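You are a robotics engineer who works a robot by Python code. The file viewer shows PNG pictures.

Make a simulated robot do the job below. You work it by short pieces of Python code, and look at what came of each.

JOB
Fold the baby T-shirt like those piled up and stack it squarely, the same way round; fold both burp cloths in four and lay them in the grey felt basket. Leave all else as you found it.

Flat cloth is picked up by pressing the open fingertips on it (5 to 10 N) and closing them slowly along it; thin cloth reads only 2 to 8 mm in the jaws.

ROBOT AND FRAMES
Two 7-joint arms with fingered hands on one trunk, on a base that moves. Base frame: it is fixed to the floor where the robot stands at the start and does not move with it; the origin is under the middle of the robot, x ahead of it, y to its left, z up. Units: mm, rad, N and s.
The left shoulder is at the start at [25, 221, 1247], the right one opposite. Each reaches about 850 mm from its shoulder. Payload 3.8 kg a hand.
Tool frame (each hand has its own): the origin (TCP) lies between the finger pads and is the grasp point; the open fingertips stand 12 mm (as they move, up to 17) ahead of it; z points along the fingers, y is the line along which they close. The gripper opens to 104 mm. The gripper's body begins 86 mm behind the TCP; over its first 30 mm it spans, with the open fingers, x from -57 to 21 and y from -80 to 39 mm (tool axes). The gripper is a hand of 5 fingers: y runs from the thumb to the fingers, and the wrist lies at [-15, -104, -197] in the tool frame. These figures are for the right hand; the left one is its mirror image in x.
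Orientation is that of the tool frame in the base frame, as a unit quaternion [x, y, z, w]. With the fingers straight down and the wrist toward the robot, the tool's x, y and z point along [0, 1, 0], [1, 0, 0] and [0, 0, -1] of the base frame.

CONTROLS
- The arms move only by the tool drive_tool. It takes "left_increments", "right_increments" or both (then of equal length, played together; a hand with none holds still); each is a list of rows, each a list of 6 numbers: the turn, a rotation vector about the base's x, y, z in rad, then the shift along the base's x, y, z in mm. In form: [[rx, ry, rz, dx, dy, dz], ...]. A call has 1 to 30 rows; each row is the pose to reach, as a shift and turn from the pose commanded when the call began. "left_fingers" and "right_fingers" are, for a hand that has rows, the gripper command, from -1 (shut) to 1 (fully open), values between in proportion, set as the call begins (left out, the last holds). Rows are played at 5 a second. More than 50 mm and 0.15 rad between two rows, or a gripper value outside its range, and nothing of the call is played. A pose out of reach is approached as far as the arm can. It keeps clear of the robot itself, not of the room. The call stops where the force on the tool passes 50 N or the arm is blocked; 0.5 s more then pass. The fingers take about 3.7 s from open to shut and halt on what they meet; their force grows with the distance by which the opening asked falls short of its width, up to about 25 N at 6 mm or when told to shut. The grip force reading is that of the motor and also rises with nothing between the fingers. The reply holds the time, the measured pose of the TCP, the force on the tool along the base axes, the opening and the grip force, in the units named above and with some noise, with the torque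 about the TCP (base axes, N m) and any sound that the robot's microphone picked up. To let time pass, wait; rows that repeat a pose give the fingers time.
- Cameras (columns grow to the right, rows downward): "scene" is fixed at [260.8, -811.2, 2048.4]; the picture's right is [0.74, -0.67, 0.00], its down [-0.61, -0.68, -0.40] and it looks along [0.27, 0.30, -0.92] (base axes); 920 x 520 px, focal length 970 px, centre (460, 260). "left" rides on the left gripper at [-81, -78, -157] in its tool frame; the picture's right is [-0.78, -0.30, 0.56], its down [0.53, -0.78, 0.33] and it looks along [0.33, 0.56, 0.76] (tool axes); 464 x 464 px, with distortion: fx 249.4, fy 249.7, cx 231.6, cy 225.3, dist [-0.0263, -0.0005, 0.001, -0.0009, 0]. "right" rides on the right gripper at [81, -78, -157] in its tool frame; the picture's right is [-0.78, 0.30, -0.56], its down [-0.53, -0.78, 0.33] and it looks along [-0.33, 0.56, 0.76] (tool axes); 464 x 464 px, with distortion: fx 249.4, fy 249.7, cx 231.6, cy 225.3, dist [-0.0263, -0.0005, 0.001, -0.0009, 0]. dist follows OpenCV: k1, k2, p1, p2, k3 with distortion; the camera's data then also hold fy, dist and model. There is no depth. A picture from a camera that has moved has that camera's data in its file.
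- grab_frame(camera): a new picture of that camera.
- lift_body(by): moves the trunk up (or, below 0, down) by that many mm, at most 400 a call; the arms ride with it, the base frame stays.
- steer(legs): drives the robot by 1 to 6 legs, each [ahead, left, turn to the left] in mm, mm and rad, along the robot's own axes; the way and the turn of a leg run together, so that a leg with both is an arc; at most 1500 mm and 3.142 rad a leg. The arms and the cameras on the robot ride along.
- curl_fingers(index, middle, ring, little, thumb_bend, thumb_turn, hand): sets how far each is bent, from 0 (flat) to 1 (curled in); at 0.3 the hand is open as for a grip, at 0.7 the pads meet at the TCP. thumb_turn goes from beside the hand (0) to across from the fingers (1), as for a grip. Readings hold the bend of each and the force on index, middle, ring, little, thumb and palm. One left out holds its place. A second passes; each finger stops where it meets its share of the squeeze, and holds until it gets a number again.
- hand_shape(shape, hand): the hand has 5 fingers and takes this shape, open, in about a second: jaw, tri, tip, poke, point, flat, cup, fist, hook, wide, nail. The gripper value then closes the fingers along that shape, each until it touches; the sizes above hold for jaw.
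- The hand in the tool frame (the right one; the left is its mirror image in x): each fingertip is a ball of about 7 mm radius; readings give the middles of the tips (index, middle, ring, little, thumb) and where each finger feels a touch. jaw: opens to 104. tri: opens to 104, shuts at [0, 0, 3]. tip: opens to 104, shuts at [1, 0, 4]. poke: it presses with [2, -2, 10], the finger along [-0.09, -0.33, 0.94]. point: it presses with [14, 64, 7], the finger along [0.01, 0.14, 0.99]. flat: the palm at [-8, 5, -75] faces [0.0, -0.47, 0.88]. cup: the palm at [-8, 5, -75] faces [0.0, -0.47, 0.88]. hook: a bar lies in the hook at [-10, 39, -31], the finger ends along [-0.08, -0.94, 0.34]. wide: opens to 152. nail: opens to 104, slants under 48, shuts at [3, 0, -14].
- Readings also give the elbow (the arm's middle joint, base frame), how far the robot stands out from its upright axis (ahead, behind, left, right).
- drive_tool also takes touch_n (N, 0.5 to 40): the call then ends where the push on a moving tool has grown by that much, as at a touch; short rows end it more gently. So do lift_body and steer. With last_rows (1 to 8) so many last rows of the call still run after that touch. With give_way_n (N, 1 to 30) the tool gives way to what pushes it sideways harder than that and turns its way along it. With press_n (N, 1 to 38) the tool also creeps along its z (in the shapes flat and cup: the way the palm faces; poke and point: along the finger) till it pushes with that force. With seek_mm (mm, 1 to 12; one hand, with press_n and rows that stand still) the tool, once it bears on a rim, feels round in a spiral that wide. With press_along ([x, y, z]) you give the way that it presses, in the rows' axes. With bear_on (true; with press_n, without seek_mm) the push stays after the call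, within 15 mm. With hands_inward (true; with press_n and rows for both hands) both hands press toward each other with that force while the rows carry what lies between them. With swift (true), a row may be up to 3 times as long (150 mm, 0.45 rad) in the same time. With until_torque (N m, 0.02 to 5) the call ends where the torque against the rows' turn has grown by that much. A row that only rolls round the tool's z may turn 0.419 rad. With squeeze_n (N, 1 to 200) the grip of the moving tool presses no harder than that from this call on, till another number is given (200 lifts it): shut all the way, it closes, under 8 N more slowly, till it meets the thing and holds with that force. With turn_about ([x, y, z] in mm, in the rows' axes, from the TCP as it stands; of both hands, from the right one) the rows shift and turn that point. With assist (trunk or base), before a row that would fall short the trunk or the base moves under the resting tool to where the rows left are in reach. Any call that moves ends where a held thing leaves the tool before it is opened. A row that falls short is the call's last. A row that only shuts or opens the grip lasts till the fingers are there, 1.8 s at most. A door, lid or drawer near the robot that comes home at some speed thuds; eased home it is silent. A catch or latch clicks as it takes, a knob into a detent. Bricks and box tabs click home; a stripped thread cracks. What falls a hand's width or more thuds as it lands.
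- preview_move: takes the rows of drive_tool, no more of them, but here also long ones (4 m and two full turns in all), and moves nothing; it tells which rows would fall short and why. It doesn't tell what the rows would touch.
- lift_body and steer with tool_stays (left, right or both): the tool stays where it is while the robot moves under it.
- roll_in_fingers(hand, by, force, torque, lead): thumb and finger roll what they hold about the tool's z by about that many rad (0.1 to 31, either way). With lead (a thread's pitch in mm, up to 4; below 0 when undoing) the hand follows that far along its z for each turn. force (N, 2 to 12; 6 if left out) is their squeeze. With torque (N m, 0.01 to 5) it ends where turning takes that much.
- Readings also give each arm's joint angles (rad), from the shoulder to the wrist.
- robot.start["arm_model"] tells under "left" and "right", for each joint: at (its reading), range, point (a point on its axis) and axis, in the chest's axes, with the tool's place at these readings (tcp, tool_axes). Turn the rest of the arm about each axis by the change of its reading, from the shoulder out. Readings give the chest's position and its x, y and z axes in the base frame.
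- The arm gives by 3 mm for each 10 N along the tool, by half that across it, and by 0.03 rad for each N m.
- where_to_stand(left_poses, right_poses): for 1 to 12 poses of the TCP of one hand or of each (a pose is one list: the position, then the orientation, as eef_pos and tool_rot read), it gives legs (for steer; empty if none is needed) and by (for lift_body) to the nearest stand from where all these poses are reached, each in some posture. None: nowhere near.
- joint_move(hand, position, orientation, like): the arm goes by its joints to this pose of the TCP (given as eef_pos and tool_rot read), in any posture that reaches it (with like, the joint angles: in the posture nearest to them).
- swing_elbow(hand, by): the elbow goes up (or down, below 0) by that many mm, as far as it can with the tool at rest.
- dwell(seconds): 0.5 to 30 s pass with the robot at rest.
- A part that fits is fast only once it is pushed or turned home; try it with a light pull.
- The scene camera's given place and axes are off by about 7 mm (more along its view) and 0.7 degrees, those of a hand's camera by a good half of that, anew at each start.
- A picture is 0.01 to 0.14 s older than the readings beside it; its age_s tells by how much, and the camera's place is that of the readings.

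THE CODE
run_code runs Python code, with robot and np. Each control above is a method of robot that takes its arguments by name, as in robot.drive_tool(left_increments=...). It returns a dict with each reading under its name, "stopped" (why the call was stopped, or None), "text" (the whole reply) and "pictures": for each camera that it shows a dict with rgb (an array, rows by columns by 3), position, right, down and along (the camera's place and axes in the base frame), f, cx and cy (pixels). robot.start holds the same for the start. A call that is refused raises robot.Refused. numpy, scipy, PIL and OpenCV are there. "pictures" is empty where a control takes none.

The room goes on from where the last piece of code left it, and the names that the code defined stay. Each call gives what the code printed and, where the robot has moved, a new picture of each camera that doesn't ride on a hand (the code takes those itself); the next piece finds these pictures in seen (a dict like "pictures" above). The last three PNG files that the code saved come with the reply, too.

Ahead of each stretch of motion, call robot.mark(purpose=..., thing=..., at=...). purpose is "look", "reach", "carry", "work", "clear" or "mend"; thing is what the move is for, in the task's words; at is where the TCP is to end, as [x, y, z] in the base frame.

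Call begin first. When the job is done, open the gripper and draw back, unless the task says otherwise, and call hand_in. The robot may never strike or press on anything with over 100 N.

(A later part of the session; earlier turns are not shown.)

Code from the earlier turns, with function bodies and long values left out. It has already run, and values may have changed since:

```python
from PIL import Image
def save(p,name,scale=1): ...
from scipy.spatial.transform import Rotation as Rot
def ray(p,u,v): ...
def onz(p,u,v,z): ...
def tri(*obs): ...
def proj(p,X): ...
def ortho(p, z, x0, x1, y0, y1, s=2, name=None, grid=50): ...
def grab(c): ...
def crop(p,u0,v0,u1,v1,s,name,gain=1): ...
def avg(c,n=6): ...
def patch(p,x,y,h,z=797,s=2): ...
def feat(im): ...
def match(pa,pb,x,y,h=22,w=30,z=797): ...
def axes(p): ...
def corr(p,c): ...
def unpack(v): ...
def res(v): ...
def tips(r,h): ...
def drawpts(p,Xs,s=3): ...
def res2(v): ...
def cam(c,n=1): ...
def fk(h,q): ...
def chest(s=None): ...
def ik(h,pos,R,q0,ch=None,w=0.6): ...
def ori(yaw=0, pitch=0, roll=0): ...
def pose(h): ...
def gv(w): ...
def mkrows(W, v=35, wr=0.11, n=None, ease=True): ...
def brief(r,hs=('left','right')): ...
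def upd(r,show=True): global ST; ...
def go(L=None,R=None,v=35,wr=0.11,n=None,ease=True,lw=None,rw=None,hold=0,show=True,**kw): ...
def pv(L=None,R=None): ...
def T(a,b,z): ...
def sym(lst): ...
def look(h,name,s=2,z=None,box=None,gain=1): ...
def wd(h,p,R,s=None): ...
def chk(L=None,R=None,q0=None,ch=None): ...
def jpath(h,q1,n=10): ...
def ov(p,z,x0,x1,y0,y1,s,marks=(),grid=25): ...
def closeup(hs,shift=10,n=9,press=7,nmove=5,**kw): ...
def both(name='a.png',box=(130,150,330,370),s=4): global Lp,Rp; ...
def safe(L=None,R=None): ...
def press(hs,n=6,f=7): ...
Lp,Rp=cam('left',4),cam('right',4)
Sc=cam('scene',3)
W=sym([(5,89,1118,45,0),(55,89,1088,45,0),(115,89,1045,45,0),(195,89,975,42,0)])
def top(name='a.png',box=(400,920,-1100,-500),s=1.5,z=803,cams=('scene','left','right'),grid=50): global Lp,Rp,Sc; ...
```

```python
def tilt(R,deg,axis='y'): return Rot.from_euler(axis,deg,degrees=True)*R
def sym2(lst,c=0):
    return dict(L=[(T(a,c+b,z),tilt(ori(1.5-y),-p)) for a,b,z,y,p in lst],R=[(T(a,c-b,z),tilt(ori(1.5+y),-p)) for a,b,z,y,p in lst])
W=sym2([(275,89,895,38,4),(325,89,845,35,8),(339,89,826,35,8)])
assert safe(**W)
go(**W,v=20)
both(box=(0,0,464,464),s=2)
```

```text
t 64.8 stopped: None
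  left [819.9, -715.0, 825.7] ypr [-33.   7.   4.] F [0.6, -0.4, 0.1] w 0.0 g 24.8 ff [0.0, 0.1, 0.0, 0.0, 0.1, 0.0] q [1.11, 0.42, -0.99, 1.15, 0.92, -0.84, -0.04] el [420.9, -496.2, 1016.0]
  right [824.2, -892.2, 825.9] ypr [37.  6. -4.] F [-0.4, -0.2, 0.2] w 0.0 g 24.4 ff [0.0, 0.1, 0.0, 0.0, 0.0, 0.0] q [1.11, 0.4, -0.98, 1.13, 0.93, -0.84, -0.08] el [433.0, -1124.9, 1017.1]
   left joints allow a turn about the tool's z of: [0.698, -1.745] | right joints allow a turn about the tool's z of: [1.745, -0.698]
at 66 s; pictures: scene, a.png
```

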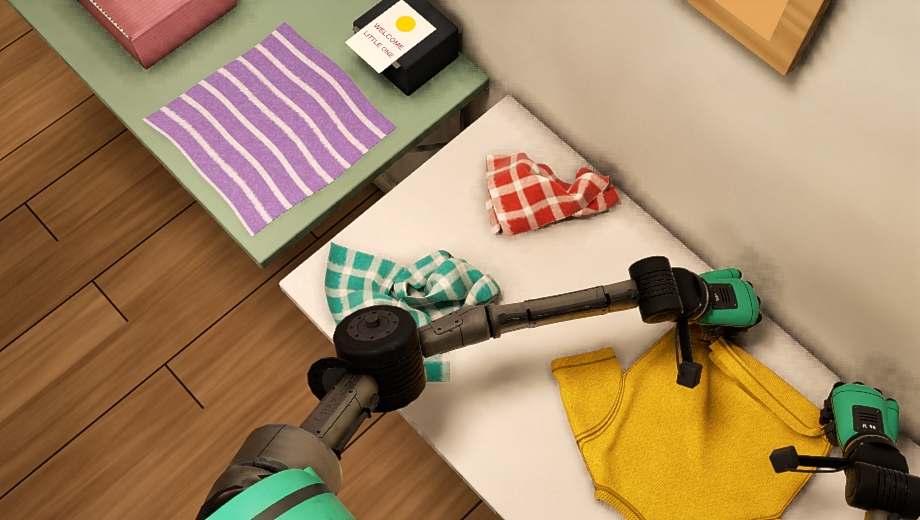

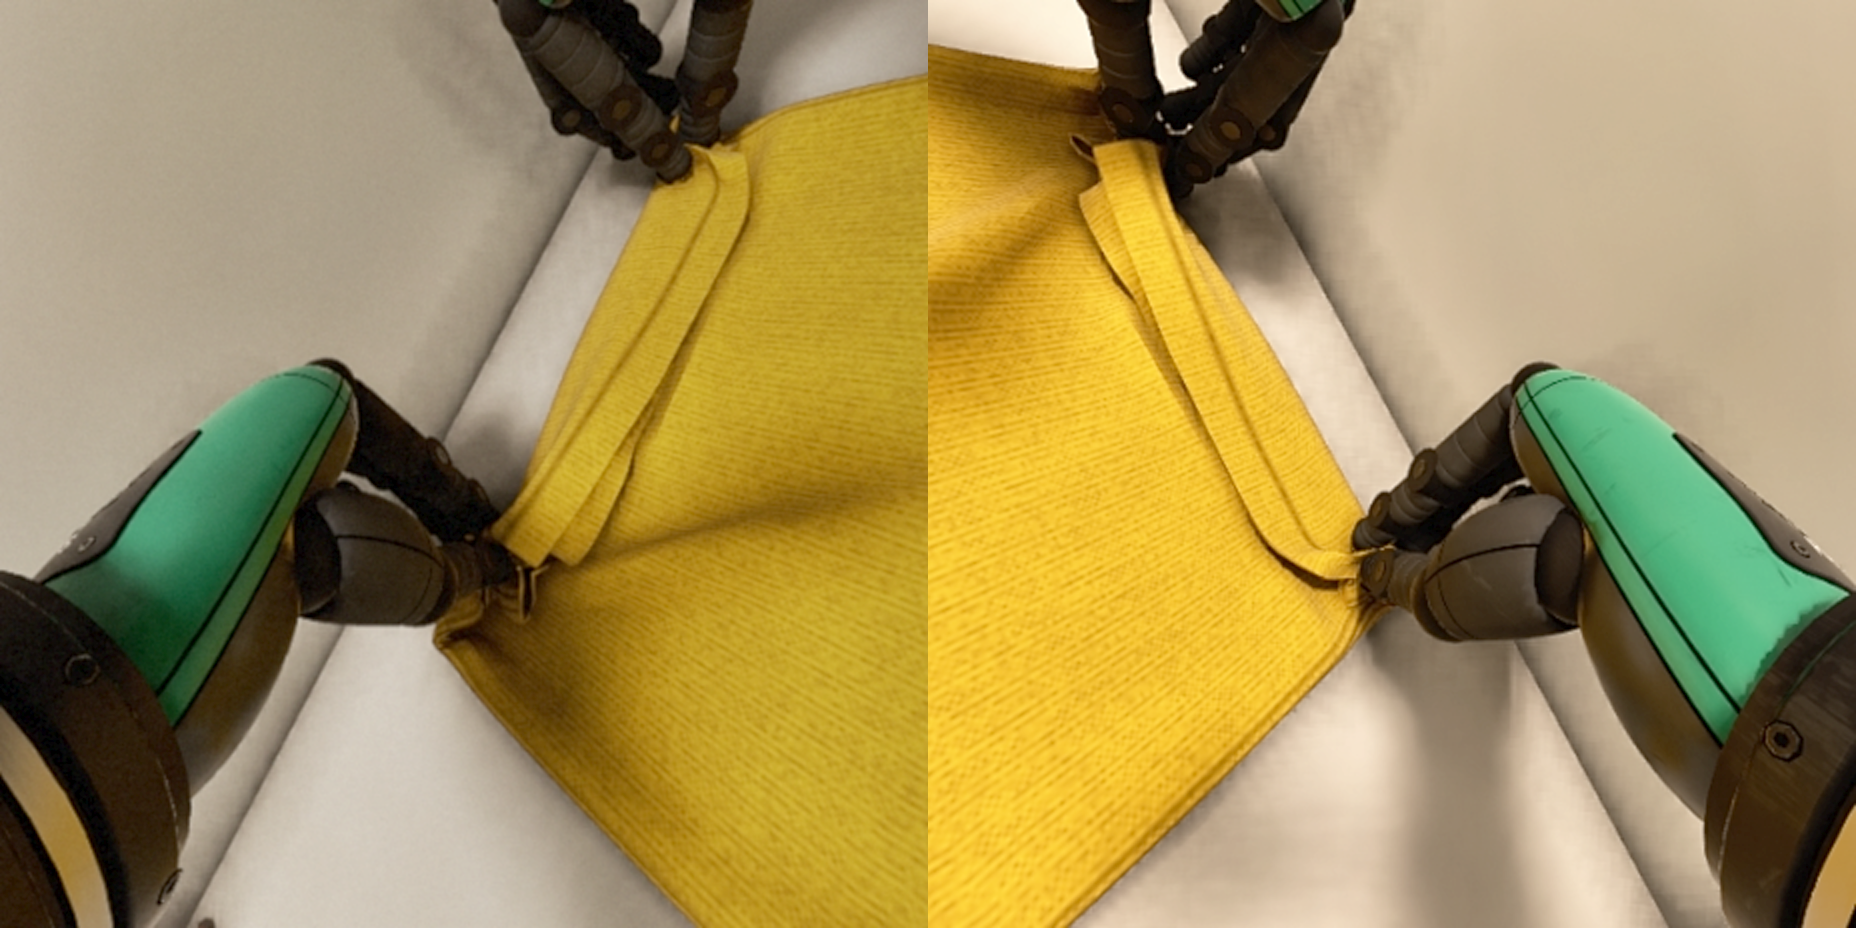

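```python
robot.mark(purpose="clear",thing="baby T-shirt",at=T(320,130,900).round().tolist())
W=sym2([(337,91,829,35,8)])
go(**W,n=6,lw=36,rw=36,show=False)
both('b.png',box=(0,0,464,464),s=2)
W=sym2([(337,105,860,35,8),(320,130,900,35,8)])
assert safe(**W)
go(**W,v=16)
both(box=(0,0,464,464),s=2)
```

```text
t 69.3 stopped: None
  left [799.4, -674.5, 900.2] ypr [-34.   7.   5.] F [0.4, -0.1, -0.5] w 35.9 g 0.1 ff [0.0, 0.0, 0.0, 0.1, 0.1, 0.1] q [1.15, 0.6, -0.94, 1.39, 1.0, -0.99, -0.01] el [408.1, -447.1, 1040.0]
  right [806.3, -933.7, 900.7] ypr [37.  7. -5.] F [-0.1, -0.3, 0.7] w 36.9 g 0.1 ff [0.1, 0.0, 0.1, 0.0, 0.0, 0.0] q [1.15, 0.58, -0.94, 1.37, 1.0, -0.99, -0.04] el [422.8, -1174.1, 1039.0]
   left joints allow a turn about the tool's z of: [1.047, -2.269] | right joints allow a turn about the tool's z of: [2.269, -1.047]
at 69 s; pictures: scene, b.png, a.png
```

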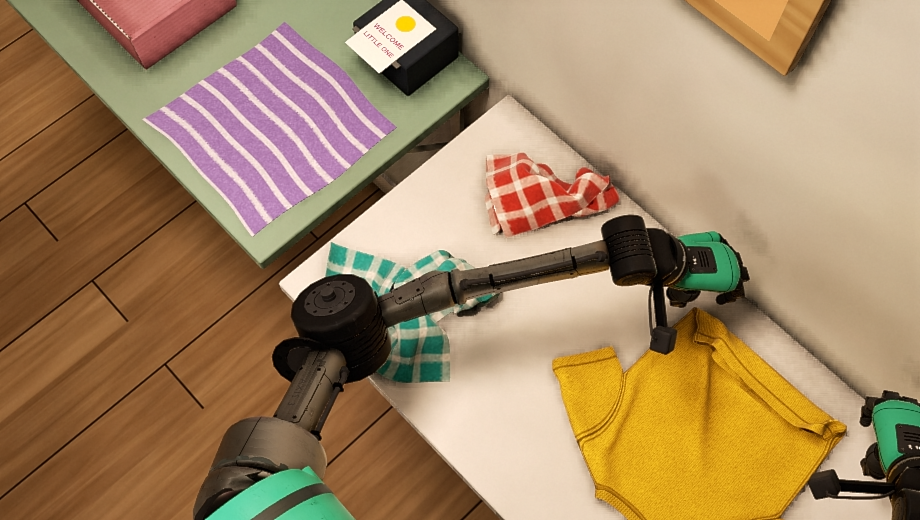

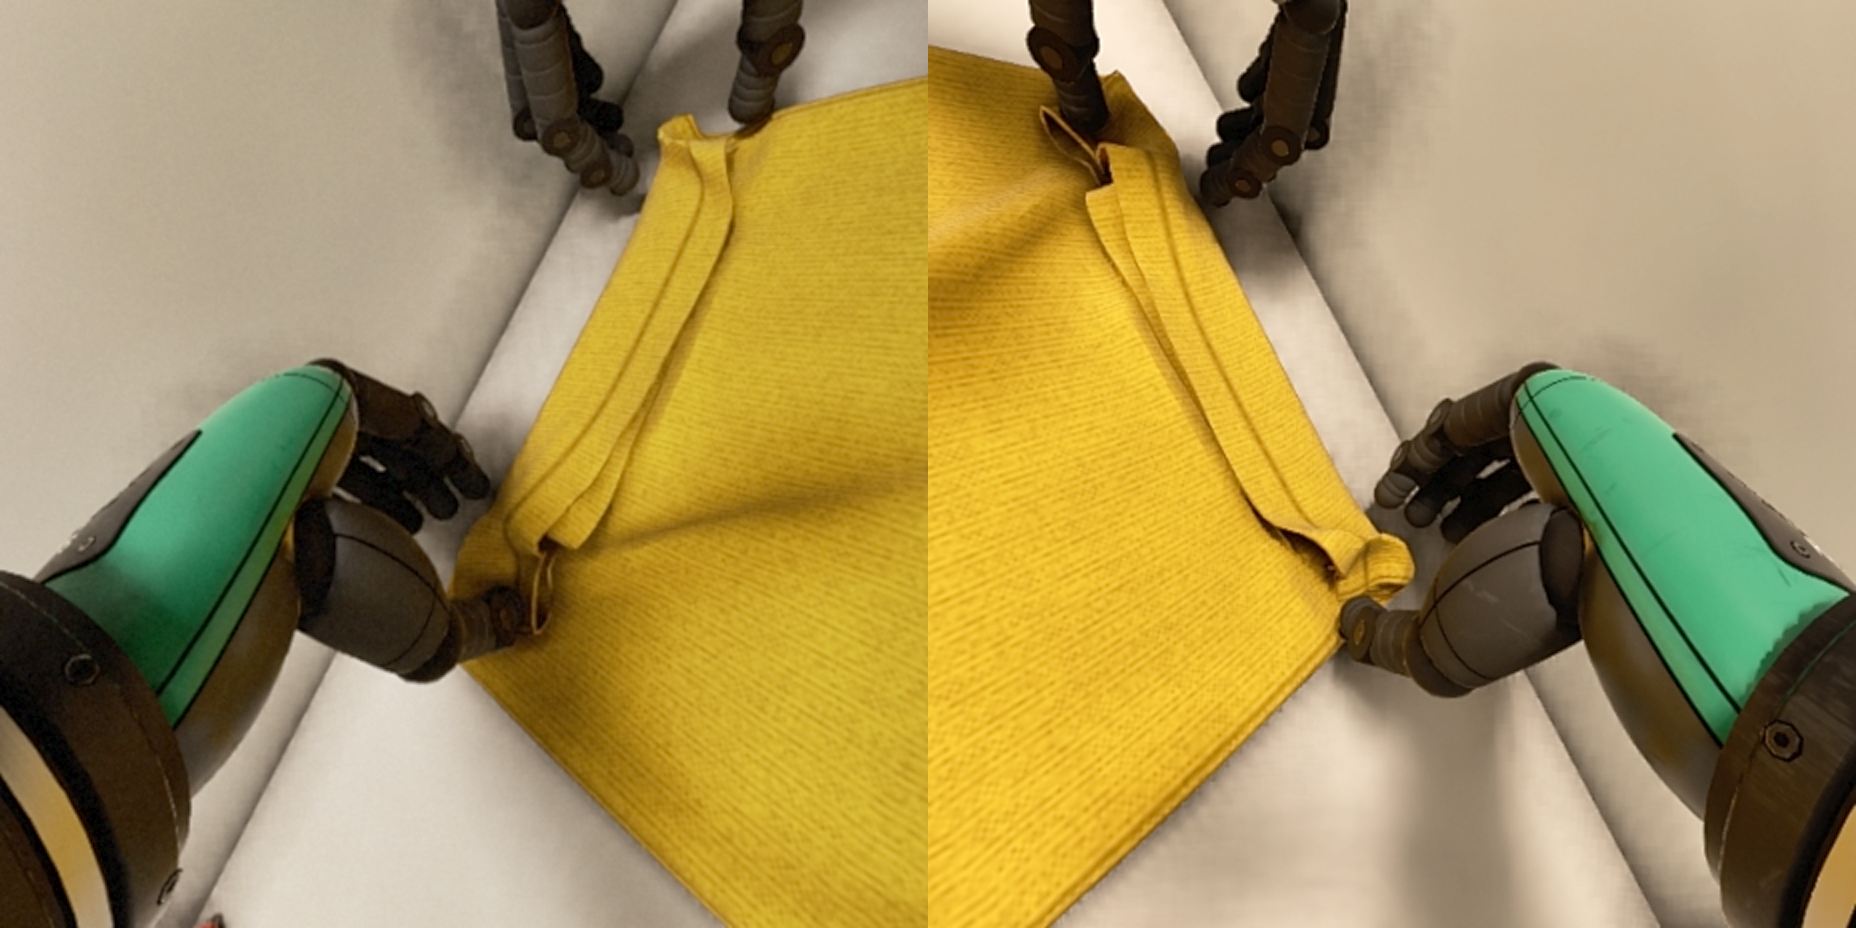

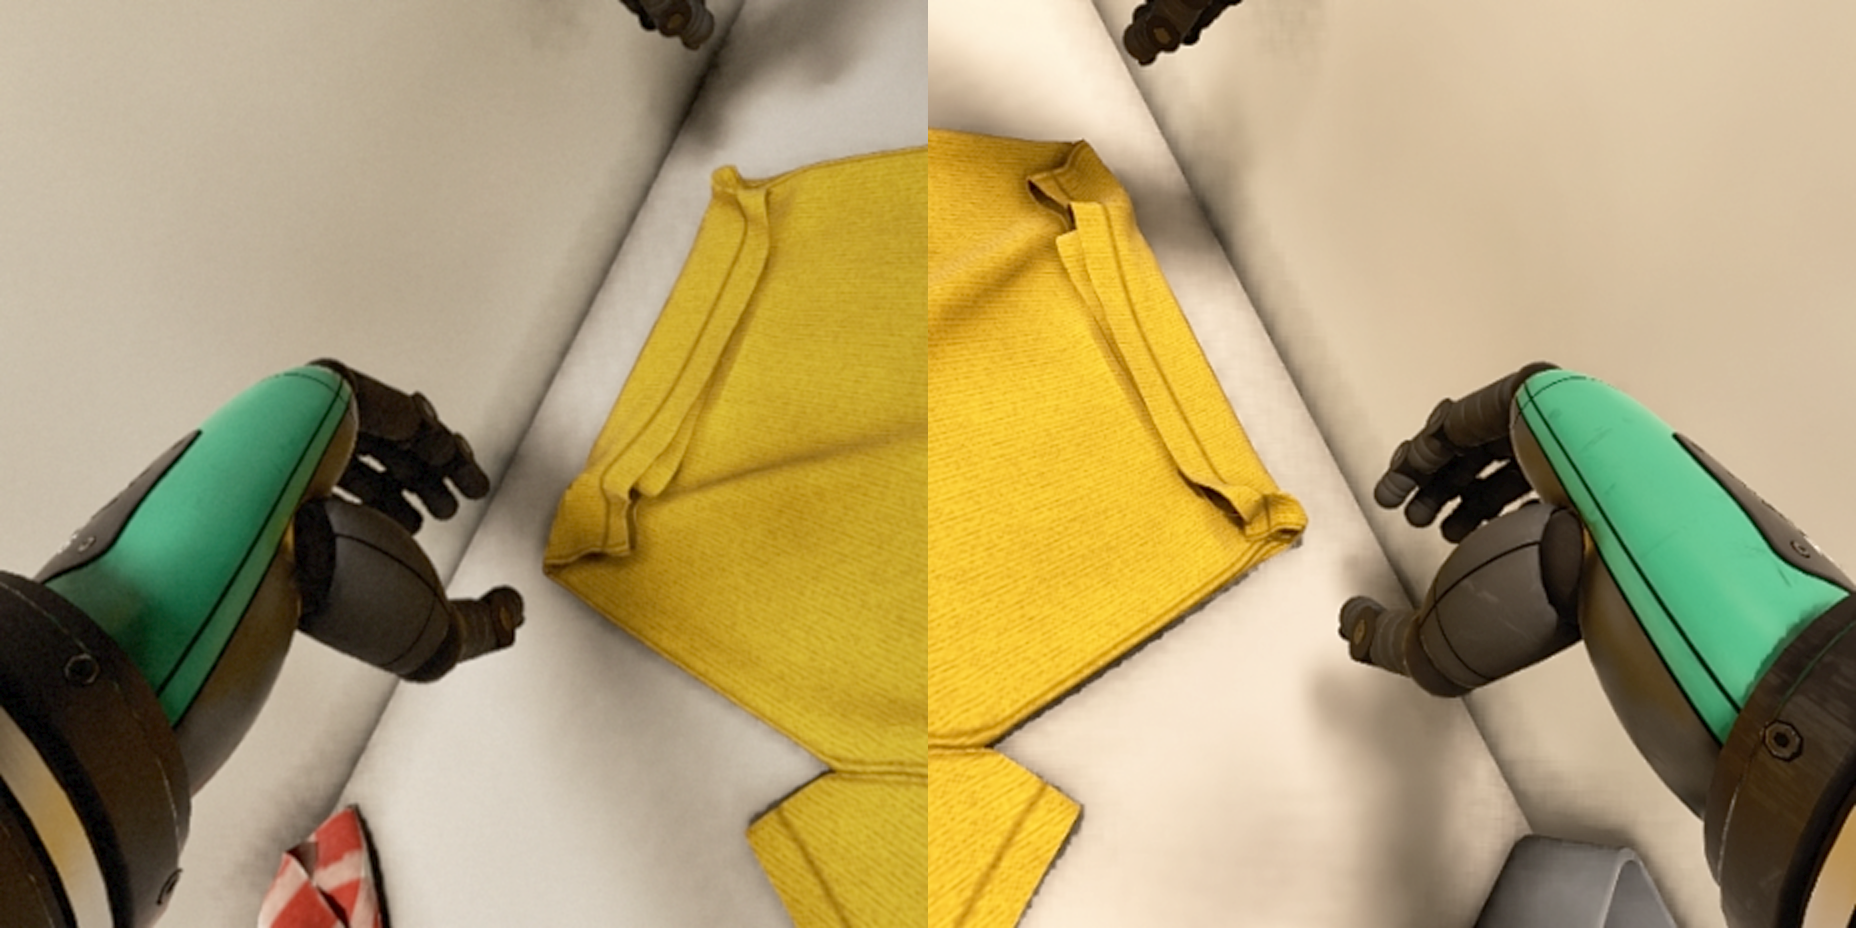

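```python
top('*',box=(470,920,-1050,-560),s=2.6,z=806,grid=25)
```

```text
at 69 s; pictures: a.png, b.png, c.png
```

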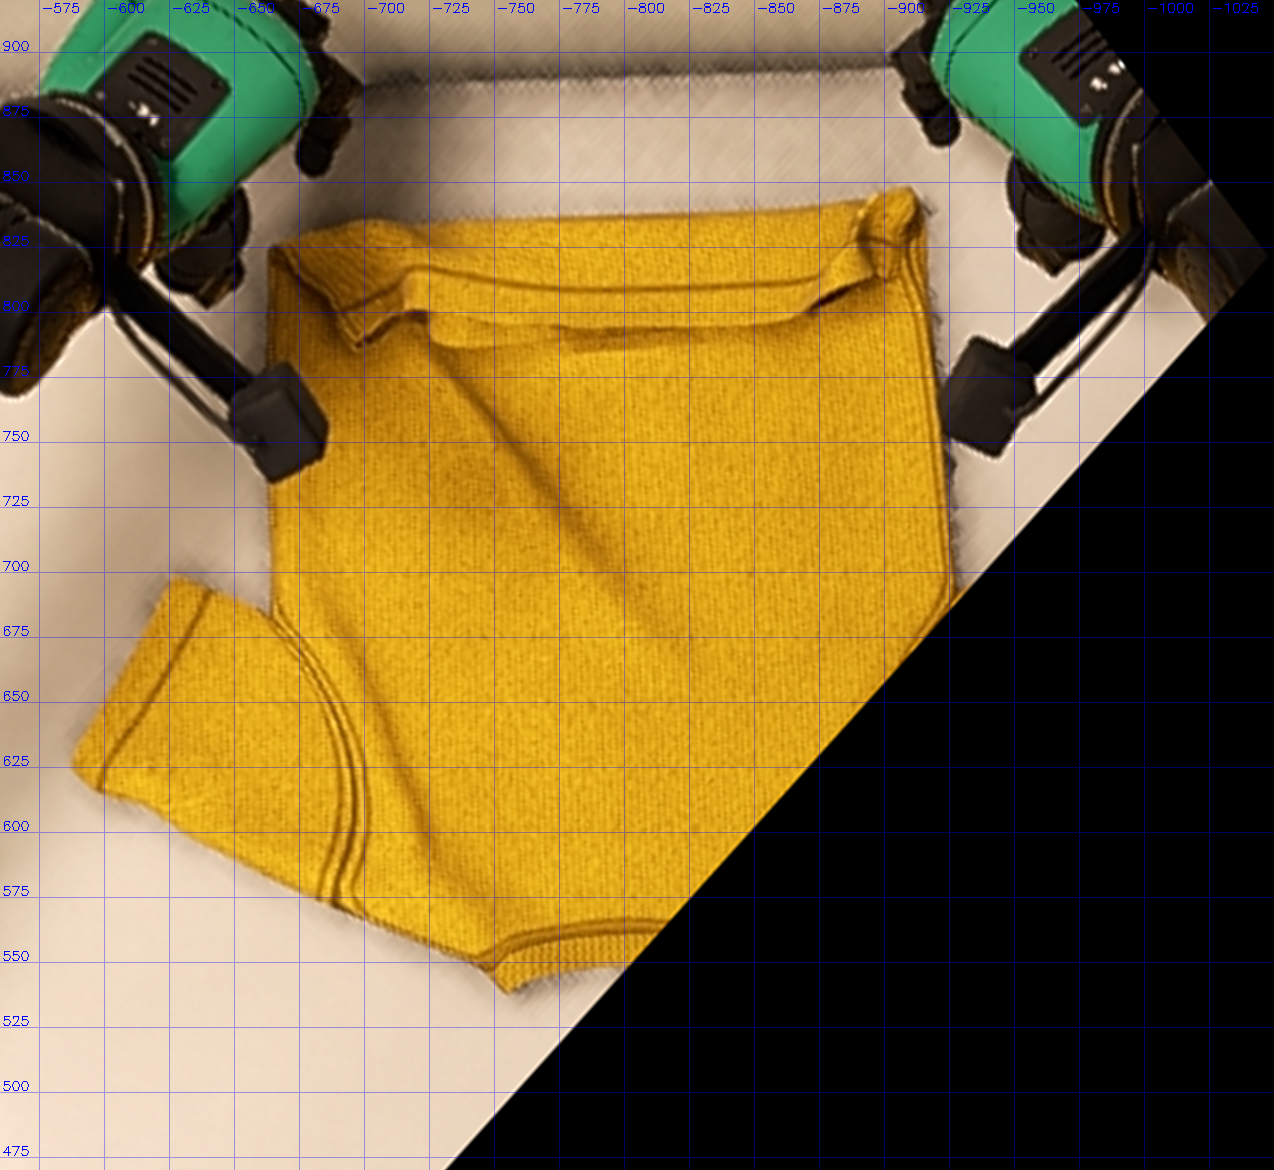

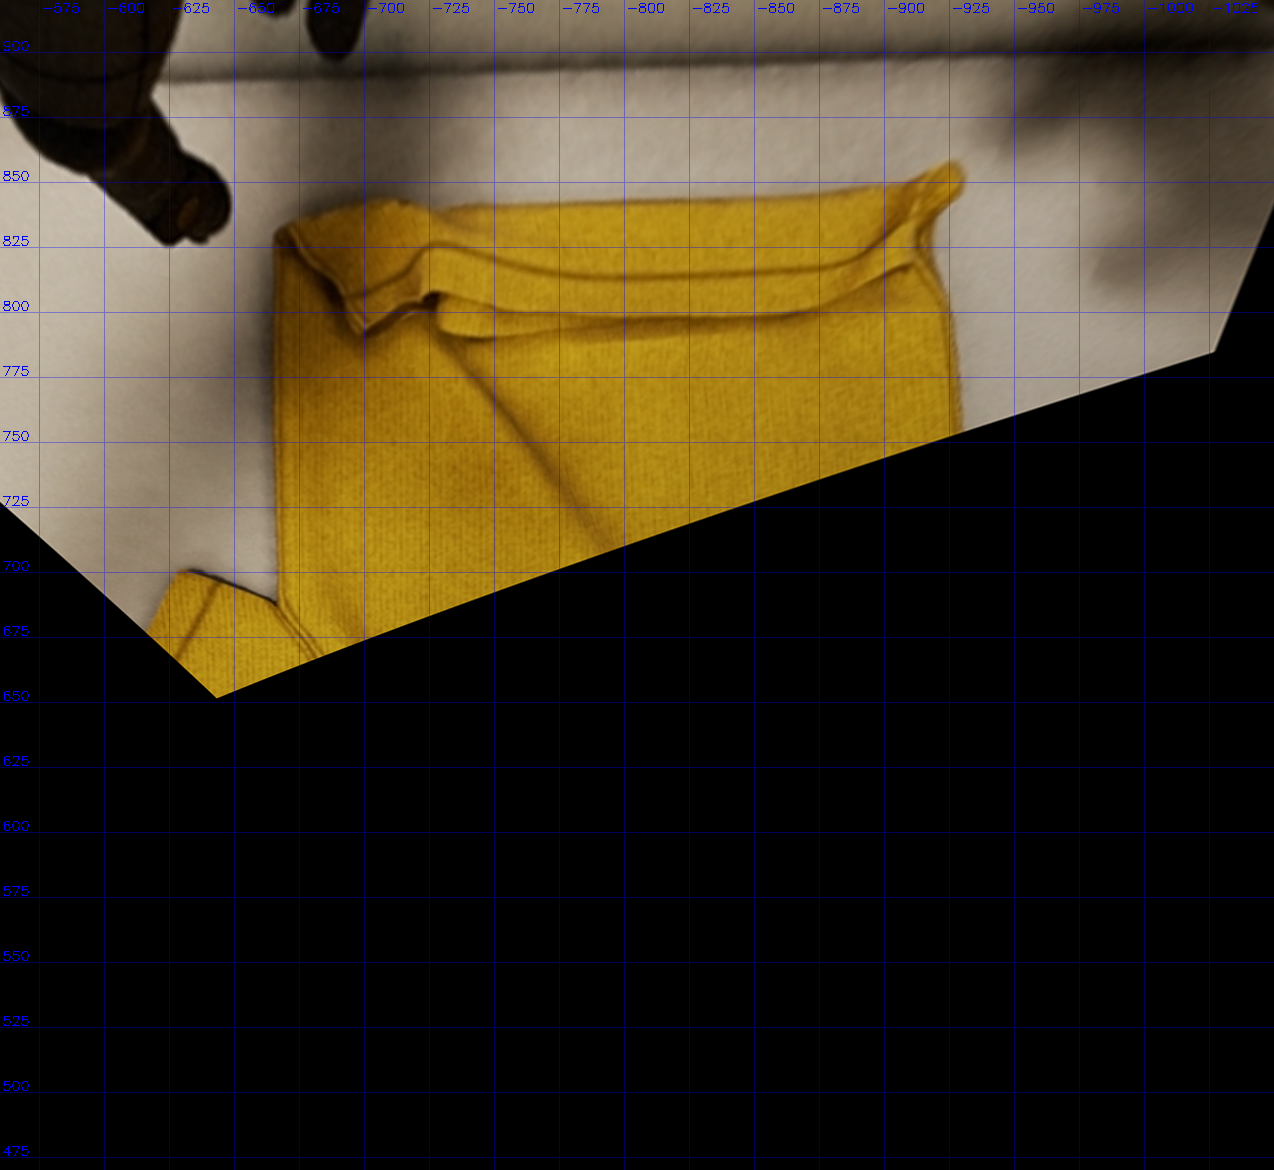

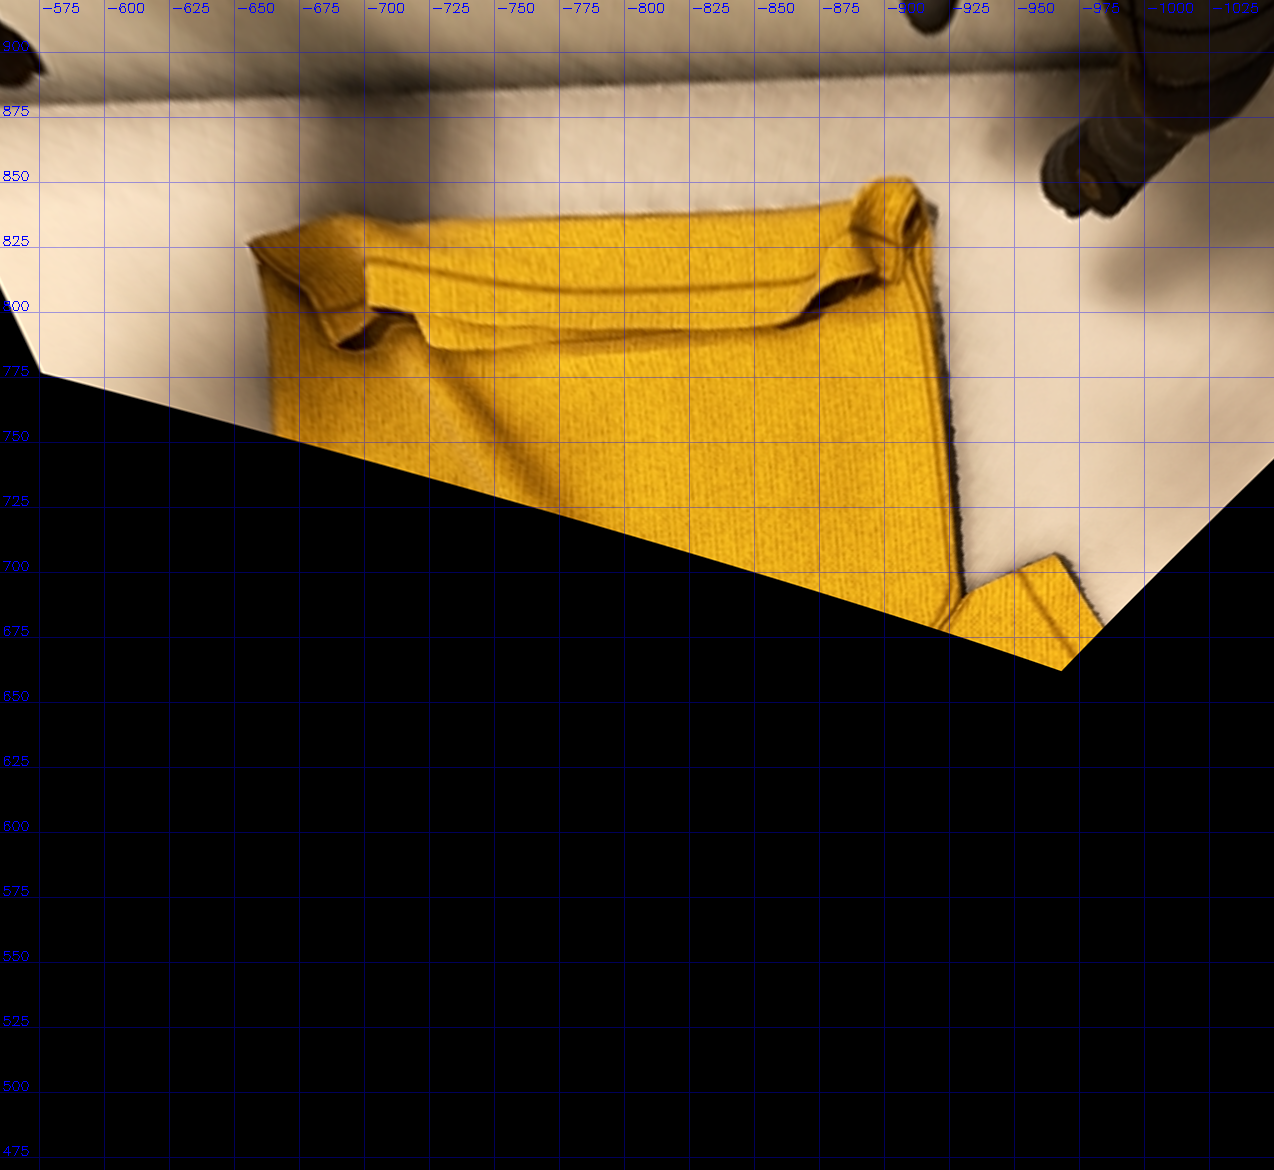

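```python
def t3(pts,z=806):
    o=[]
    for p,xy in zip((Sc,Lp,Rp),pts):
        if xy is not None: o.append((p,*[float(a) for a in proj(p,[xy[0],xy[1],z])]))
    return tri(*o)
def px(c,r,box=(470,920,-1050,-560),s=2.6): return (box[1]-r/s,box[3]-c/s)
for nm,a in dict(Lcorner=[(357,349),(364,336),(337,348)],Lkink=[(404,312),(424,296),(367,306)],Lfold=[(269,249),(276,232),(248,243)],Lback=[(431,345),(440,333),(428,347)],
   Rroll=[(895,187),(955,161),(893,177)],Rcorner=[(900,278),(912,262),(897,282)],Redge=[(808,313),None,(783,324)],Larmpit=[(272,612),(277,604),None],Lcuff=[(175,577),(182,570),None]).items():
    print(nm,t3([px(*q) if q else None for q in a]))
Lp,Rp=cam('left',6),cam('right',6)
crop(Lp,255,215,355,305,9,'a.png',1.4);crop(Rp,110,215,210,295,9,'b.png');crop(Rp,30,55,130,135,9,'c.png',1.4)
```

```text
Lcorner (array([ 782.4, -699.3,  817.1]), [1.5, 2.5, 1.3])
Lkink (array([ 791.9, -719.2,  827.2]), [2.3, 2.4, 1.1])
Lfold (array([ 820.6, -666.5,  817. ]), [2.1, 2.6, 1.1])
Lback (array([ 786.1, -727.5,  811.2]), [1.6, 2.9, 1.9])
Rroll (array([ 837.1, -903.5,  829.1]), [0.9, 2.0, 2.2])
Rcorner (array([ 812. , -905.3,  810.8]), [1.0, 3.6, 2.7])
Redge (array([ 783. , -868.6,  836.9]), [3.1, 3.1])
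Larmpit (array([ 688.6, -664.1,  794.1]), [0.8, 0.8])
Lcuff (array([ 702.8, -625.6,  792.1]), [0.4, 0.4])
at 69 s; pictures: a.png, b.png, c.png
```

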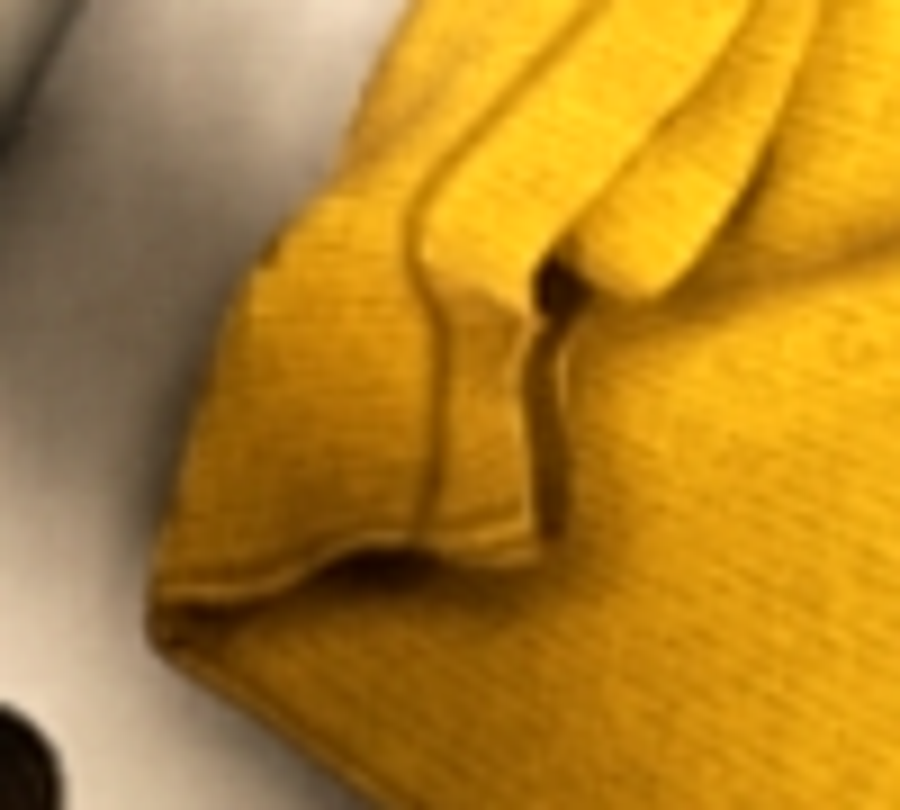

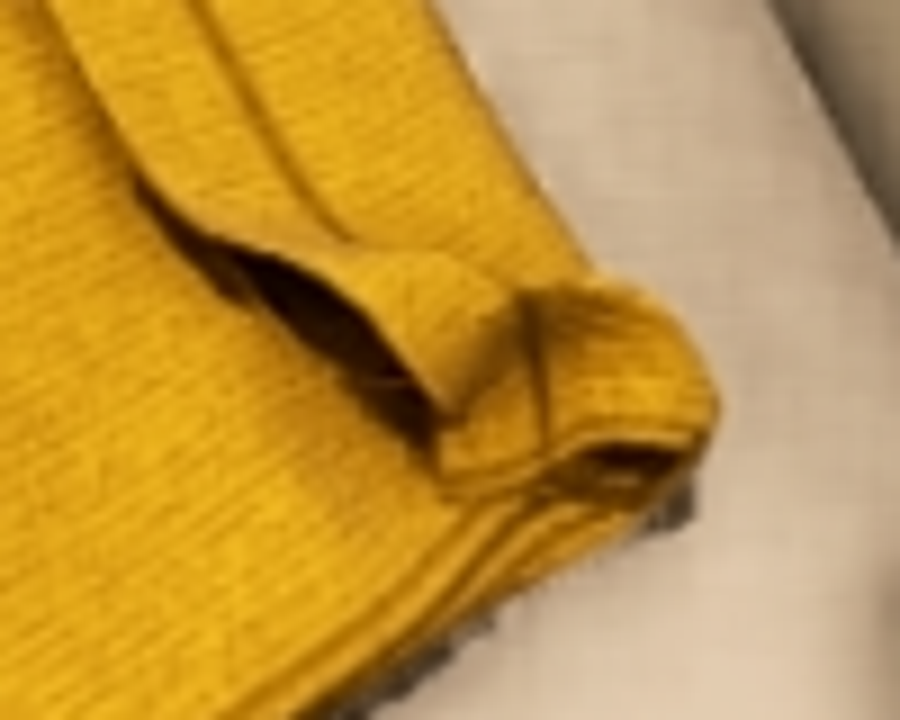

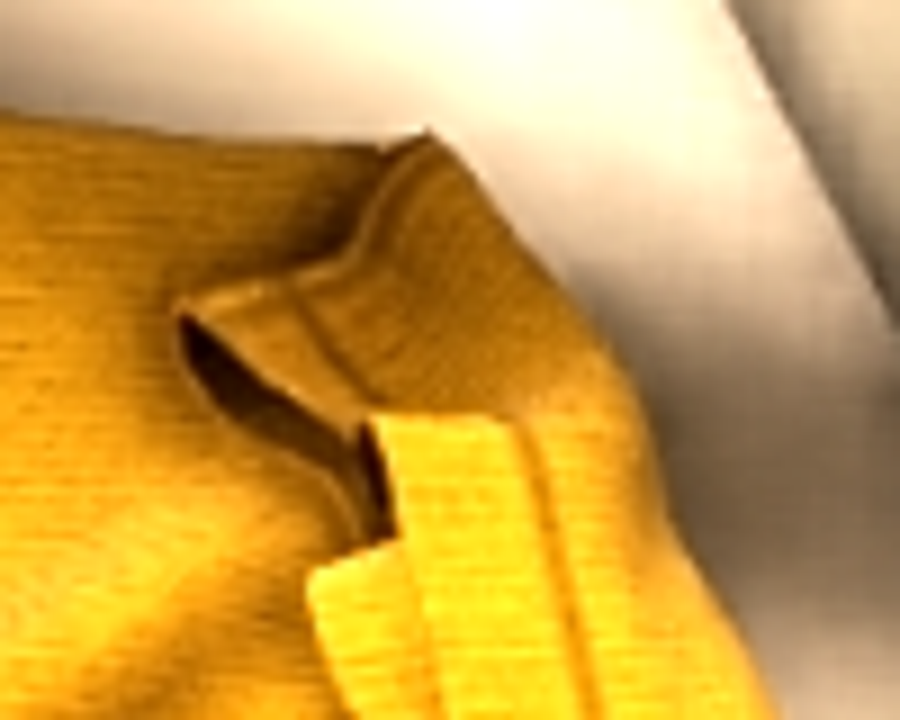

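```python
for yw,pt in [(35,60),(35,80),(55,60),(55,45),(70,60)]:
    print('yaw',yw,'pitch',pt)
    W=dict(L=[([560,-700,930],ori(-45,10)),([400,-700,860],ori(-yw,pt)),([424,-737,808],ori(-yw,pt))],R=[([560,-890,930],ori(45,10)),([400,-890,860],ori(yw,pt)),([426,-853,808],ori(yw,pt))])
    chk(L=W['L'][1:],q0=[0,0.8,-0.5,1.8,0.3,0.3,0]);print(safe(**W))
```

```text
yaw 35 pitch 60
l [ 400 -700  860] d 295 [-0.28  1.38 -0.99  2.35  1.1   1.   -0.71] 0.0 [ 162. -314. 1078.]
l [ 424 -737  808] d 348 [-0.12  1.11 -1.08  2.15  1.06  0.88 -0.71] 0.0 [ 155. -346. 1007.]
left hand would fall short: row 2, 3 (row 2: joint 4 at its end (1 is at the shoulder); short by 140.0 mm and 0.716 rad; another posture of the arm reaches the last pose; with assist the robot looks for a place from which the rows are in reach)
right hand would fall short: row 2, 3 (row 2: joint 4 at its end (1 is at the shoulder); short by 145.0 mm and 0.733 rad; another posture of the arm reaches the last pose; with assist the robot looks for a place from which the rows are in reach)
left fingertips at the last pose, as now bent (base frame): [[434.0, -751.0, 828.0], [444.0, -738.0, 828.0], [450.0, -722.0, 830.0], [451.0, -705.0, 838.0], [416.0, -731.0, 784.0]]
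right fingertips at the last pose, as now bent (base frame): [[436.0, -839.0, 827.0], [446.0, -853.0, 827.0], [453.0, -869.0, 830.0], [454.0, -886.0, 838.0], [417.0, -859.0, 784.0]]
False
yaw 35 pitch 80
l [ 400 -700  860] d 371 [-0.39  1.08 -0.82  2.06  0.67  1.21 -0.42] 0.0 [ 119. -350. 1012.]
l [ 424 -737  808] d 425 [-0.21  0.86 -0.94  1.83  0.61  1.17 -0.37] 0.0 [ 128. -391.  955.]
left hand would fall short: row 2, 3 (row 2: joint 4 at its end (1 is at the shoulder); short by 142.0 mm and 0.995 rad; the last pose is in reach with the trunk moved by -50.0 mm; with assist the robot looks for a place from which the rows are in reach)
right hand would fall short: row 2, 3 (row 2: joint 4 at its end (1 is at the shoulder); short by 147.0 mm and 1.03 rad; the last pose is in reach with the trunk moved by -100.0 mm; with assist the robot looks for a place from which the rows are in reach)
left fingertips at the last pose, as now bent (base frame): [[428.0, -747.0, 832.0], [437.0, -733.0, 832.0], [443.0, -718.0, 833.0], [443.0, -699.0, 838.0], [423.0, -736.0, 782.0]]
right fingertips at the last pose, as now bent (base frame): [[429.0, -843.0, 832.0], [439.0, -857.0, 832.0], [446.0, -873.0, 833.0], [445.0, -892.0, 838.0], [425.0, -854.0, 782.0]]
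False
yaw 55 pitch 60
l [ 400 -700  860] d 319 [-0.16  1.49 -0.92  2.26  0.75  0.88 -0.2 ] 0.0 [ 182. -307. 1108.]
l [ 424 -737  808] d 367 [-0.01  1.21 -1.03  2.08  0.62  0.76 -0.13] 0.0 [ 177. -332. 1030.]
right hand would fall short: row 2, 3 (row 2: joint 4 at its end (1 is at the shoulder); short by 133.0 mm and 0.681 rad; another posture of the arm reaches the last pose; with assist the robot looks for a place from which the rows are in reach)
left fingertips at the last pose, as now bent (base frame): [[428.0, -754.0, 828.0], [442.0, -744.0, 828.0], [454.0, -732.0, 830.0], [461.0, -716.0, 838.0], [418.0, -729.0, 784.0]]
right fingertips at the last pose, as now bent (base frame): [[430.0, -837.0, 827.0], [444.0, -846.0, 827.0], [457.0, -858.0, 830.0], [464.0, -875.0, 838.0], [420.0, -862.0, 784.0]]
False
yaw 55 pitch 45
l [ 400 -700  860] d 268 [-0.04  1.66 -0.98  2.45  1.02  0.61 -0.35] 0.0 [ 195. -303. 1158.]
l [ 424 -737  808] d 316 [ 0.05  1.34 -1.03  2.27  0.94  0.43 -0.35] 0.0 [ 187. -318. 1065.]
left hand would fall short: row 2, 3 (row 2: joint 4 at its end (1 is at the shoulder); short by 117.0 mm and 0.419 rad; another posture of the arm reaches the last pose; with assist the robot looks for a place from which the rows are in reach)
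right hand would fall short: row 2, 3 (row 2: joint 4 at its end (1 is at the shoulder); short by 129.0 mm and 0.471 rad; another posture of the arm reaches the last pose; with assist the robot looks for a place from which the rows are in reach)
left fingertips at the last pose, as now bent (base frame): [[431.0, -758.0, 823.0], [445.0, -748.0, 823.0], [457.0, -736.0, 826.0], [465.0, -723.0, 836.0], [415.0, -724.0, 788.0]]
right fingertips at the last pose, as now bent (base frame): [[433.0, -833.0, 823.0], [447.0, -843.0, 823.0], [460.0, -854.0, 826.0], [468.0, -868.0, 836.0], [417.0, -867.0, 787.0]]
False
yaw 70 pitch 60
l [ 400 -700  860] d 346 [-0.1   1.46 -0.82  2.16  0.36  0.88  0.27] 0.0 [ 186. -308. 1101.]
l [ 424 -737  808] d 392 [ 0.07  1.18 -0.95  1.97  0.18  0.8   0.38] 0.0 [ 189. -335. 1025.]
True
at 69 s; pictures: scene
```

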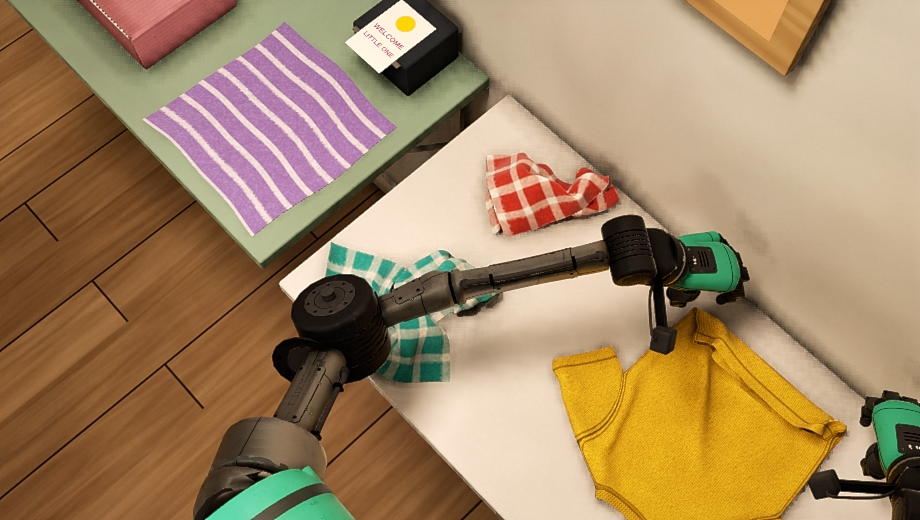

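```python
robot.mark(purpose="mend",thing="baby T-shirt (curled hem)",at=[465,-800,815])
W=dict(L=[([775,-740,880],ori(-22,3)),([768,-800,850],ori(-10)),([768,-802,822],ori(-10))],
       R=[([690,-880,890],ori(62,3)),([618,-803,855],ori(88)),([614,-798,822],ori(88))])
chk(**W)
assert safe(**W)
go(**W,v=25,lw=6,rw=104,show=False)
press(['left','right'],6,3)
both(box=(0,0,464,464),s=2)
```

```text
l [ 775 -740  880] d 506 [ 1.18  0.5  -1.06  1.44  0.81 -1.08  0.43] 0.0 [ 421. -475. 1036.]
l [ 768 -800  850] d 526 [ 1.23  0.32 -1.22  1.33  0.65 -1.16  0.8 ] 0.0 [ 442. -527. 1039.]
l [ 768 -802  822] d 533 [ 1.22  0.31 -1.26  1.28  0.63 -1.1   0.82] 0.0 [ 440. -531. 1032.]
r [ 690 -880  890] d 468 [ 1.1   0.69 -1.    1.64  1.34 -1.08 -0.33] 0.0 [  402. -1201.  1036.]
r [ 618 -803  855] d 470 [ 1.14  0.54 -1.15  1.63  1.46 -1.15 -0.63] 0.0 [  422. -1163.  1027.]
r [ 614 -798  822] d 476 [ 1.1   0.53 -1.19  1.59  1.43 -1.09 -0.65] 0.0 [  418. -1158.  1016.]
t 74.3 stopped: None
  left [769.0, -802.4, 816.8] ypr [-10.   0.   0.] F [0.2, -0.1, 3.0] w 7.3 g 0.0 ff [0.0, 0.0, 0.0, 0.0, 0.0, 0.0] q [1.1, 0.26, -1.1, 1.27, 0.51, -1.14, 0.73] el [429.0, -543.0, 1006.0]
  right [613.8, -797.8, 815.3] ypr [88. -0.  0.] F [0.3, -0.3, 1.4] w 98.0 g 0.0 ff [0.0, 0.0, 0.0, 0.1, 0.0, 0.1] q [1.01, 0.49, -1.08, 1.58, 1.36, -1.16, -0.67] el [409.0, -1149.0, 996.9]
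   left joints allow a turn about the tool's z of: [1.222, -0.349] | right joints allow a turn about the tool's z of: [2.269, -0.698]
at 75 s; pictures: scene, a.png
```

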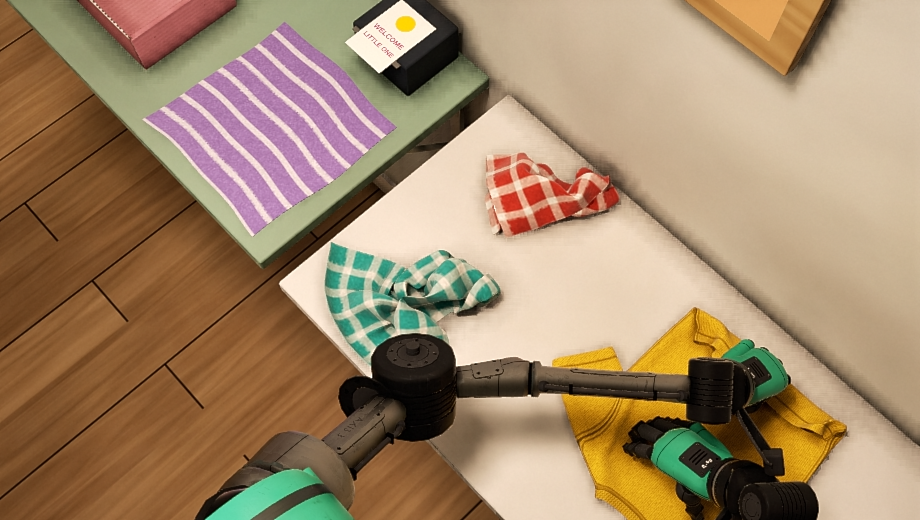

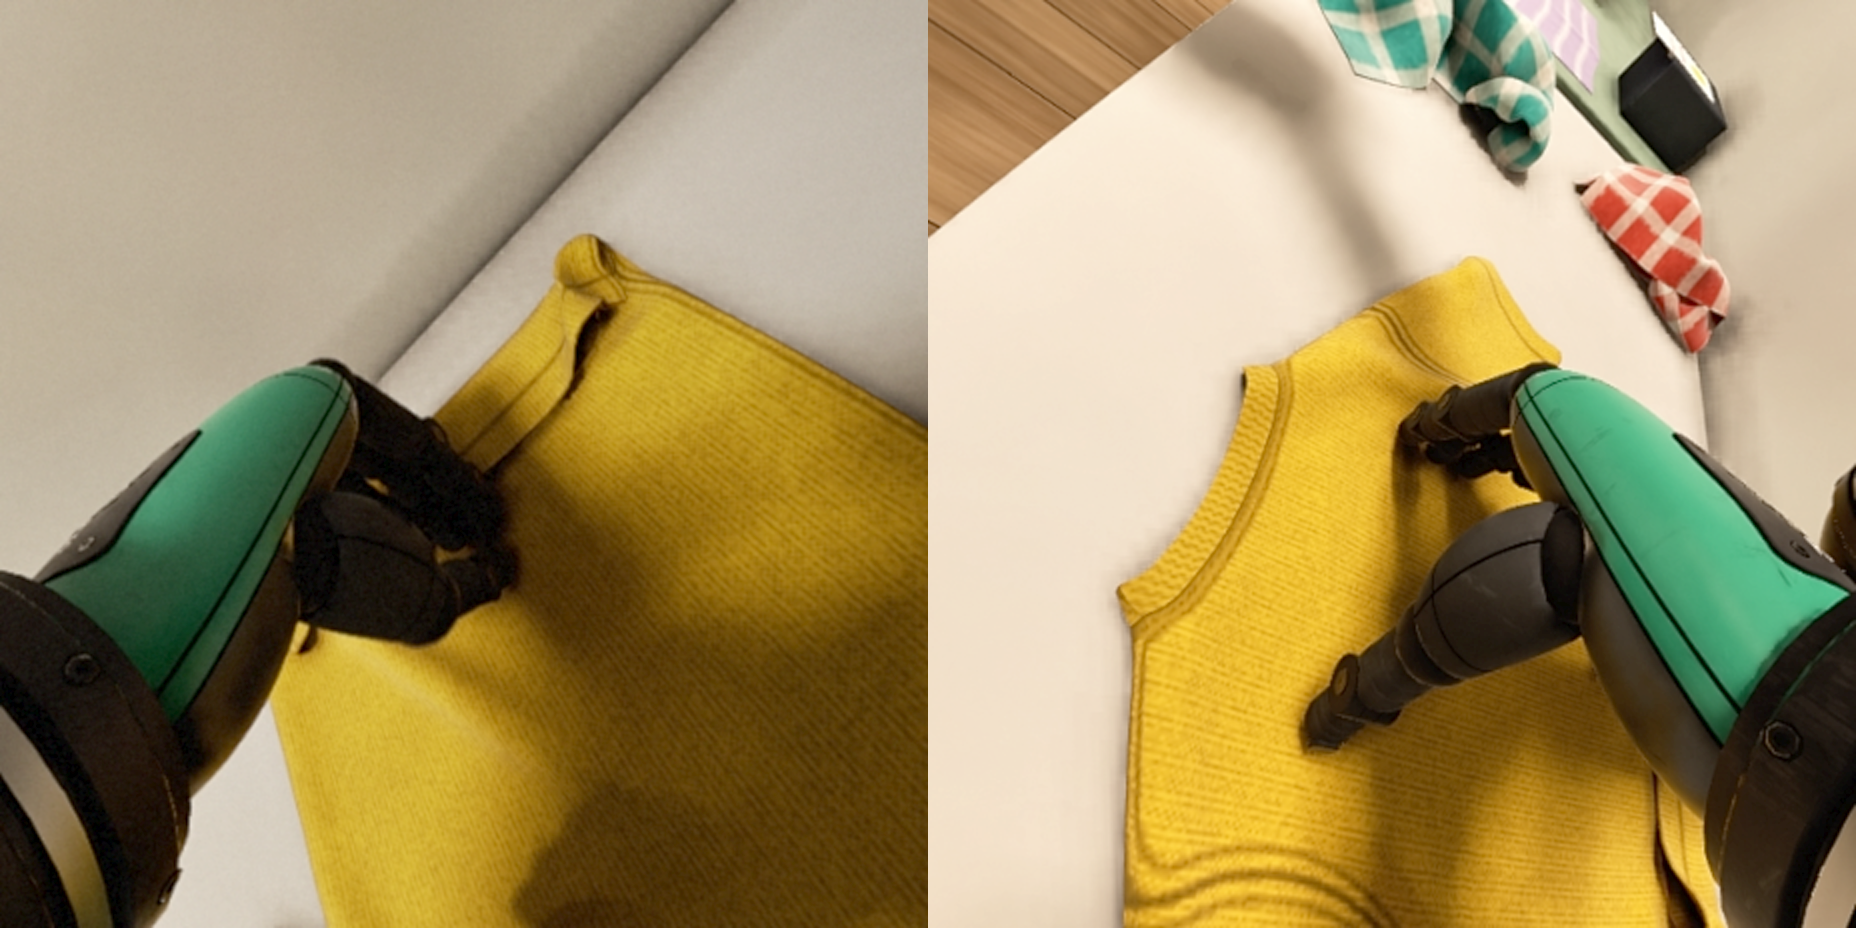

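```python
upd(robot.drive_tool(left_increments=[[0,0,0,0,0,2.5]]),False)
rows=[[0,0,0,0,0,0]]*2+[[0,0,0,-10*(i+1),-0.26*(i+1),0] for i in range(7)]
upd(robot.drive_tool(right_increments=rows,press_n=6))
both(box=(0,0,464,464),s=2)
```

```text
t 80.2 stopped: None
  left [768.5, -802.5, 818.4] ypr [-10.   0.  -0.] F [-0.1, -0.2, 0.3] w 5.5 g 0.0 ff [0.1, 0.0, 0.0, 0.0, 0.0, 0.1] q [1.1, 0.26, -1.09, 1.28, 0.52, -1.14, 0.73] el [429.0, -543.2, 1006.9]
  right [545.7, -799.4, 813.5] ypr [88.  0. -0.] F [2.3, -0.2, 5.9] w 97.2 g 0.1 ff [0.1, 0.1, 0.0, 0.0, 0.0, 0.1] q [0.9, 0.61, -1.1, 1.87, 1.25, -1.11, -0.51] el [380.0, -1181.9, 986.7]
   right joints allow a turn about the tool's z of: [2.269, -1.047]
at 81 s; pictures: scene, a.png
```

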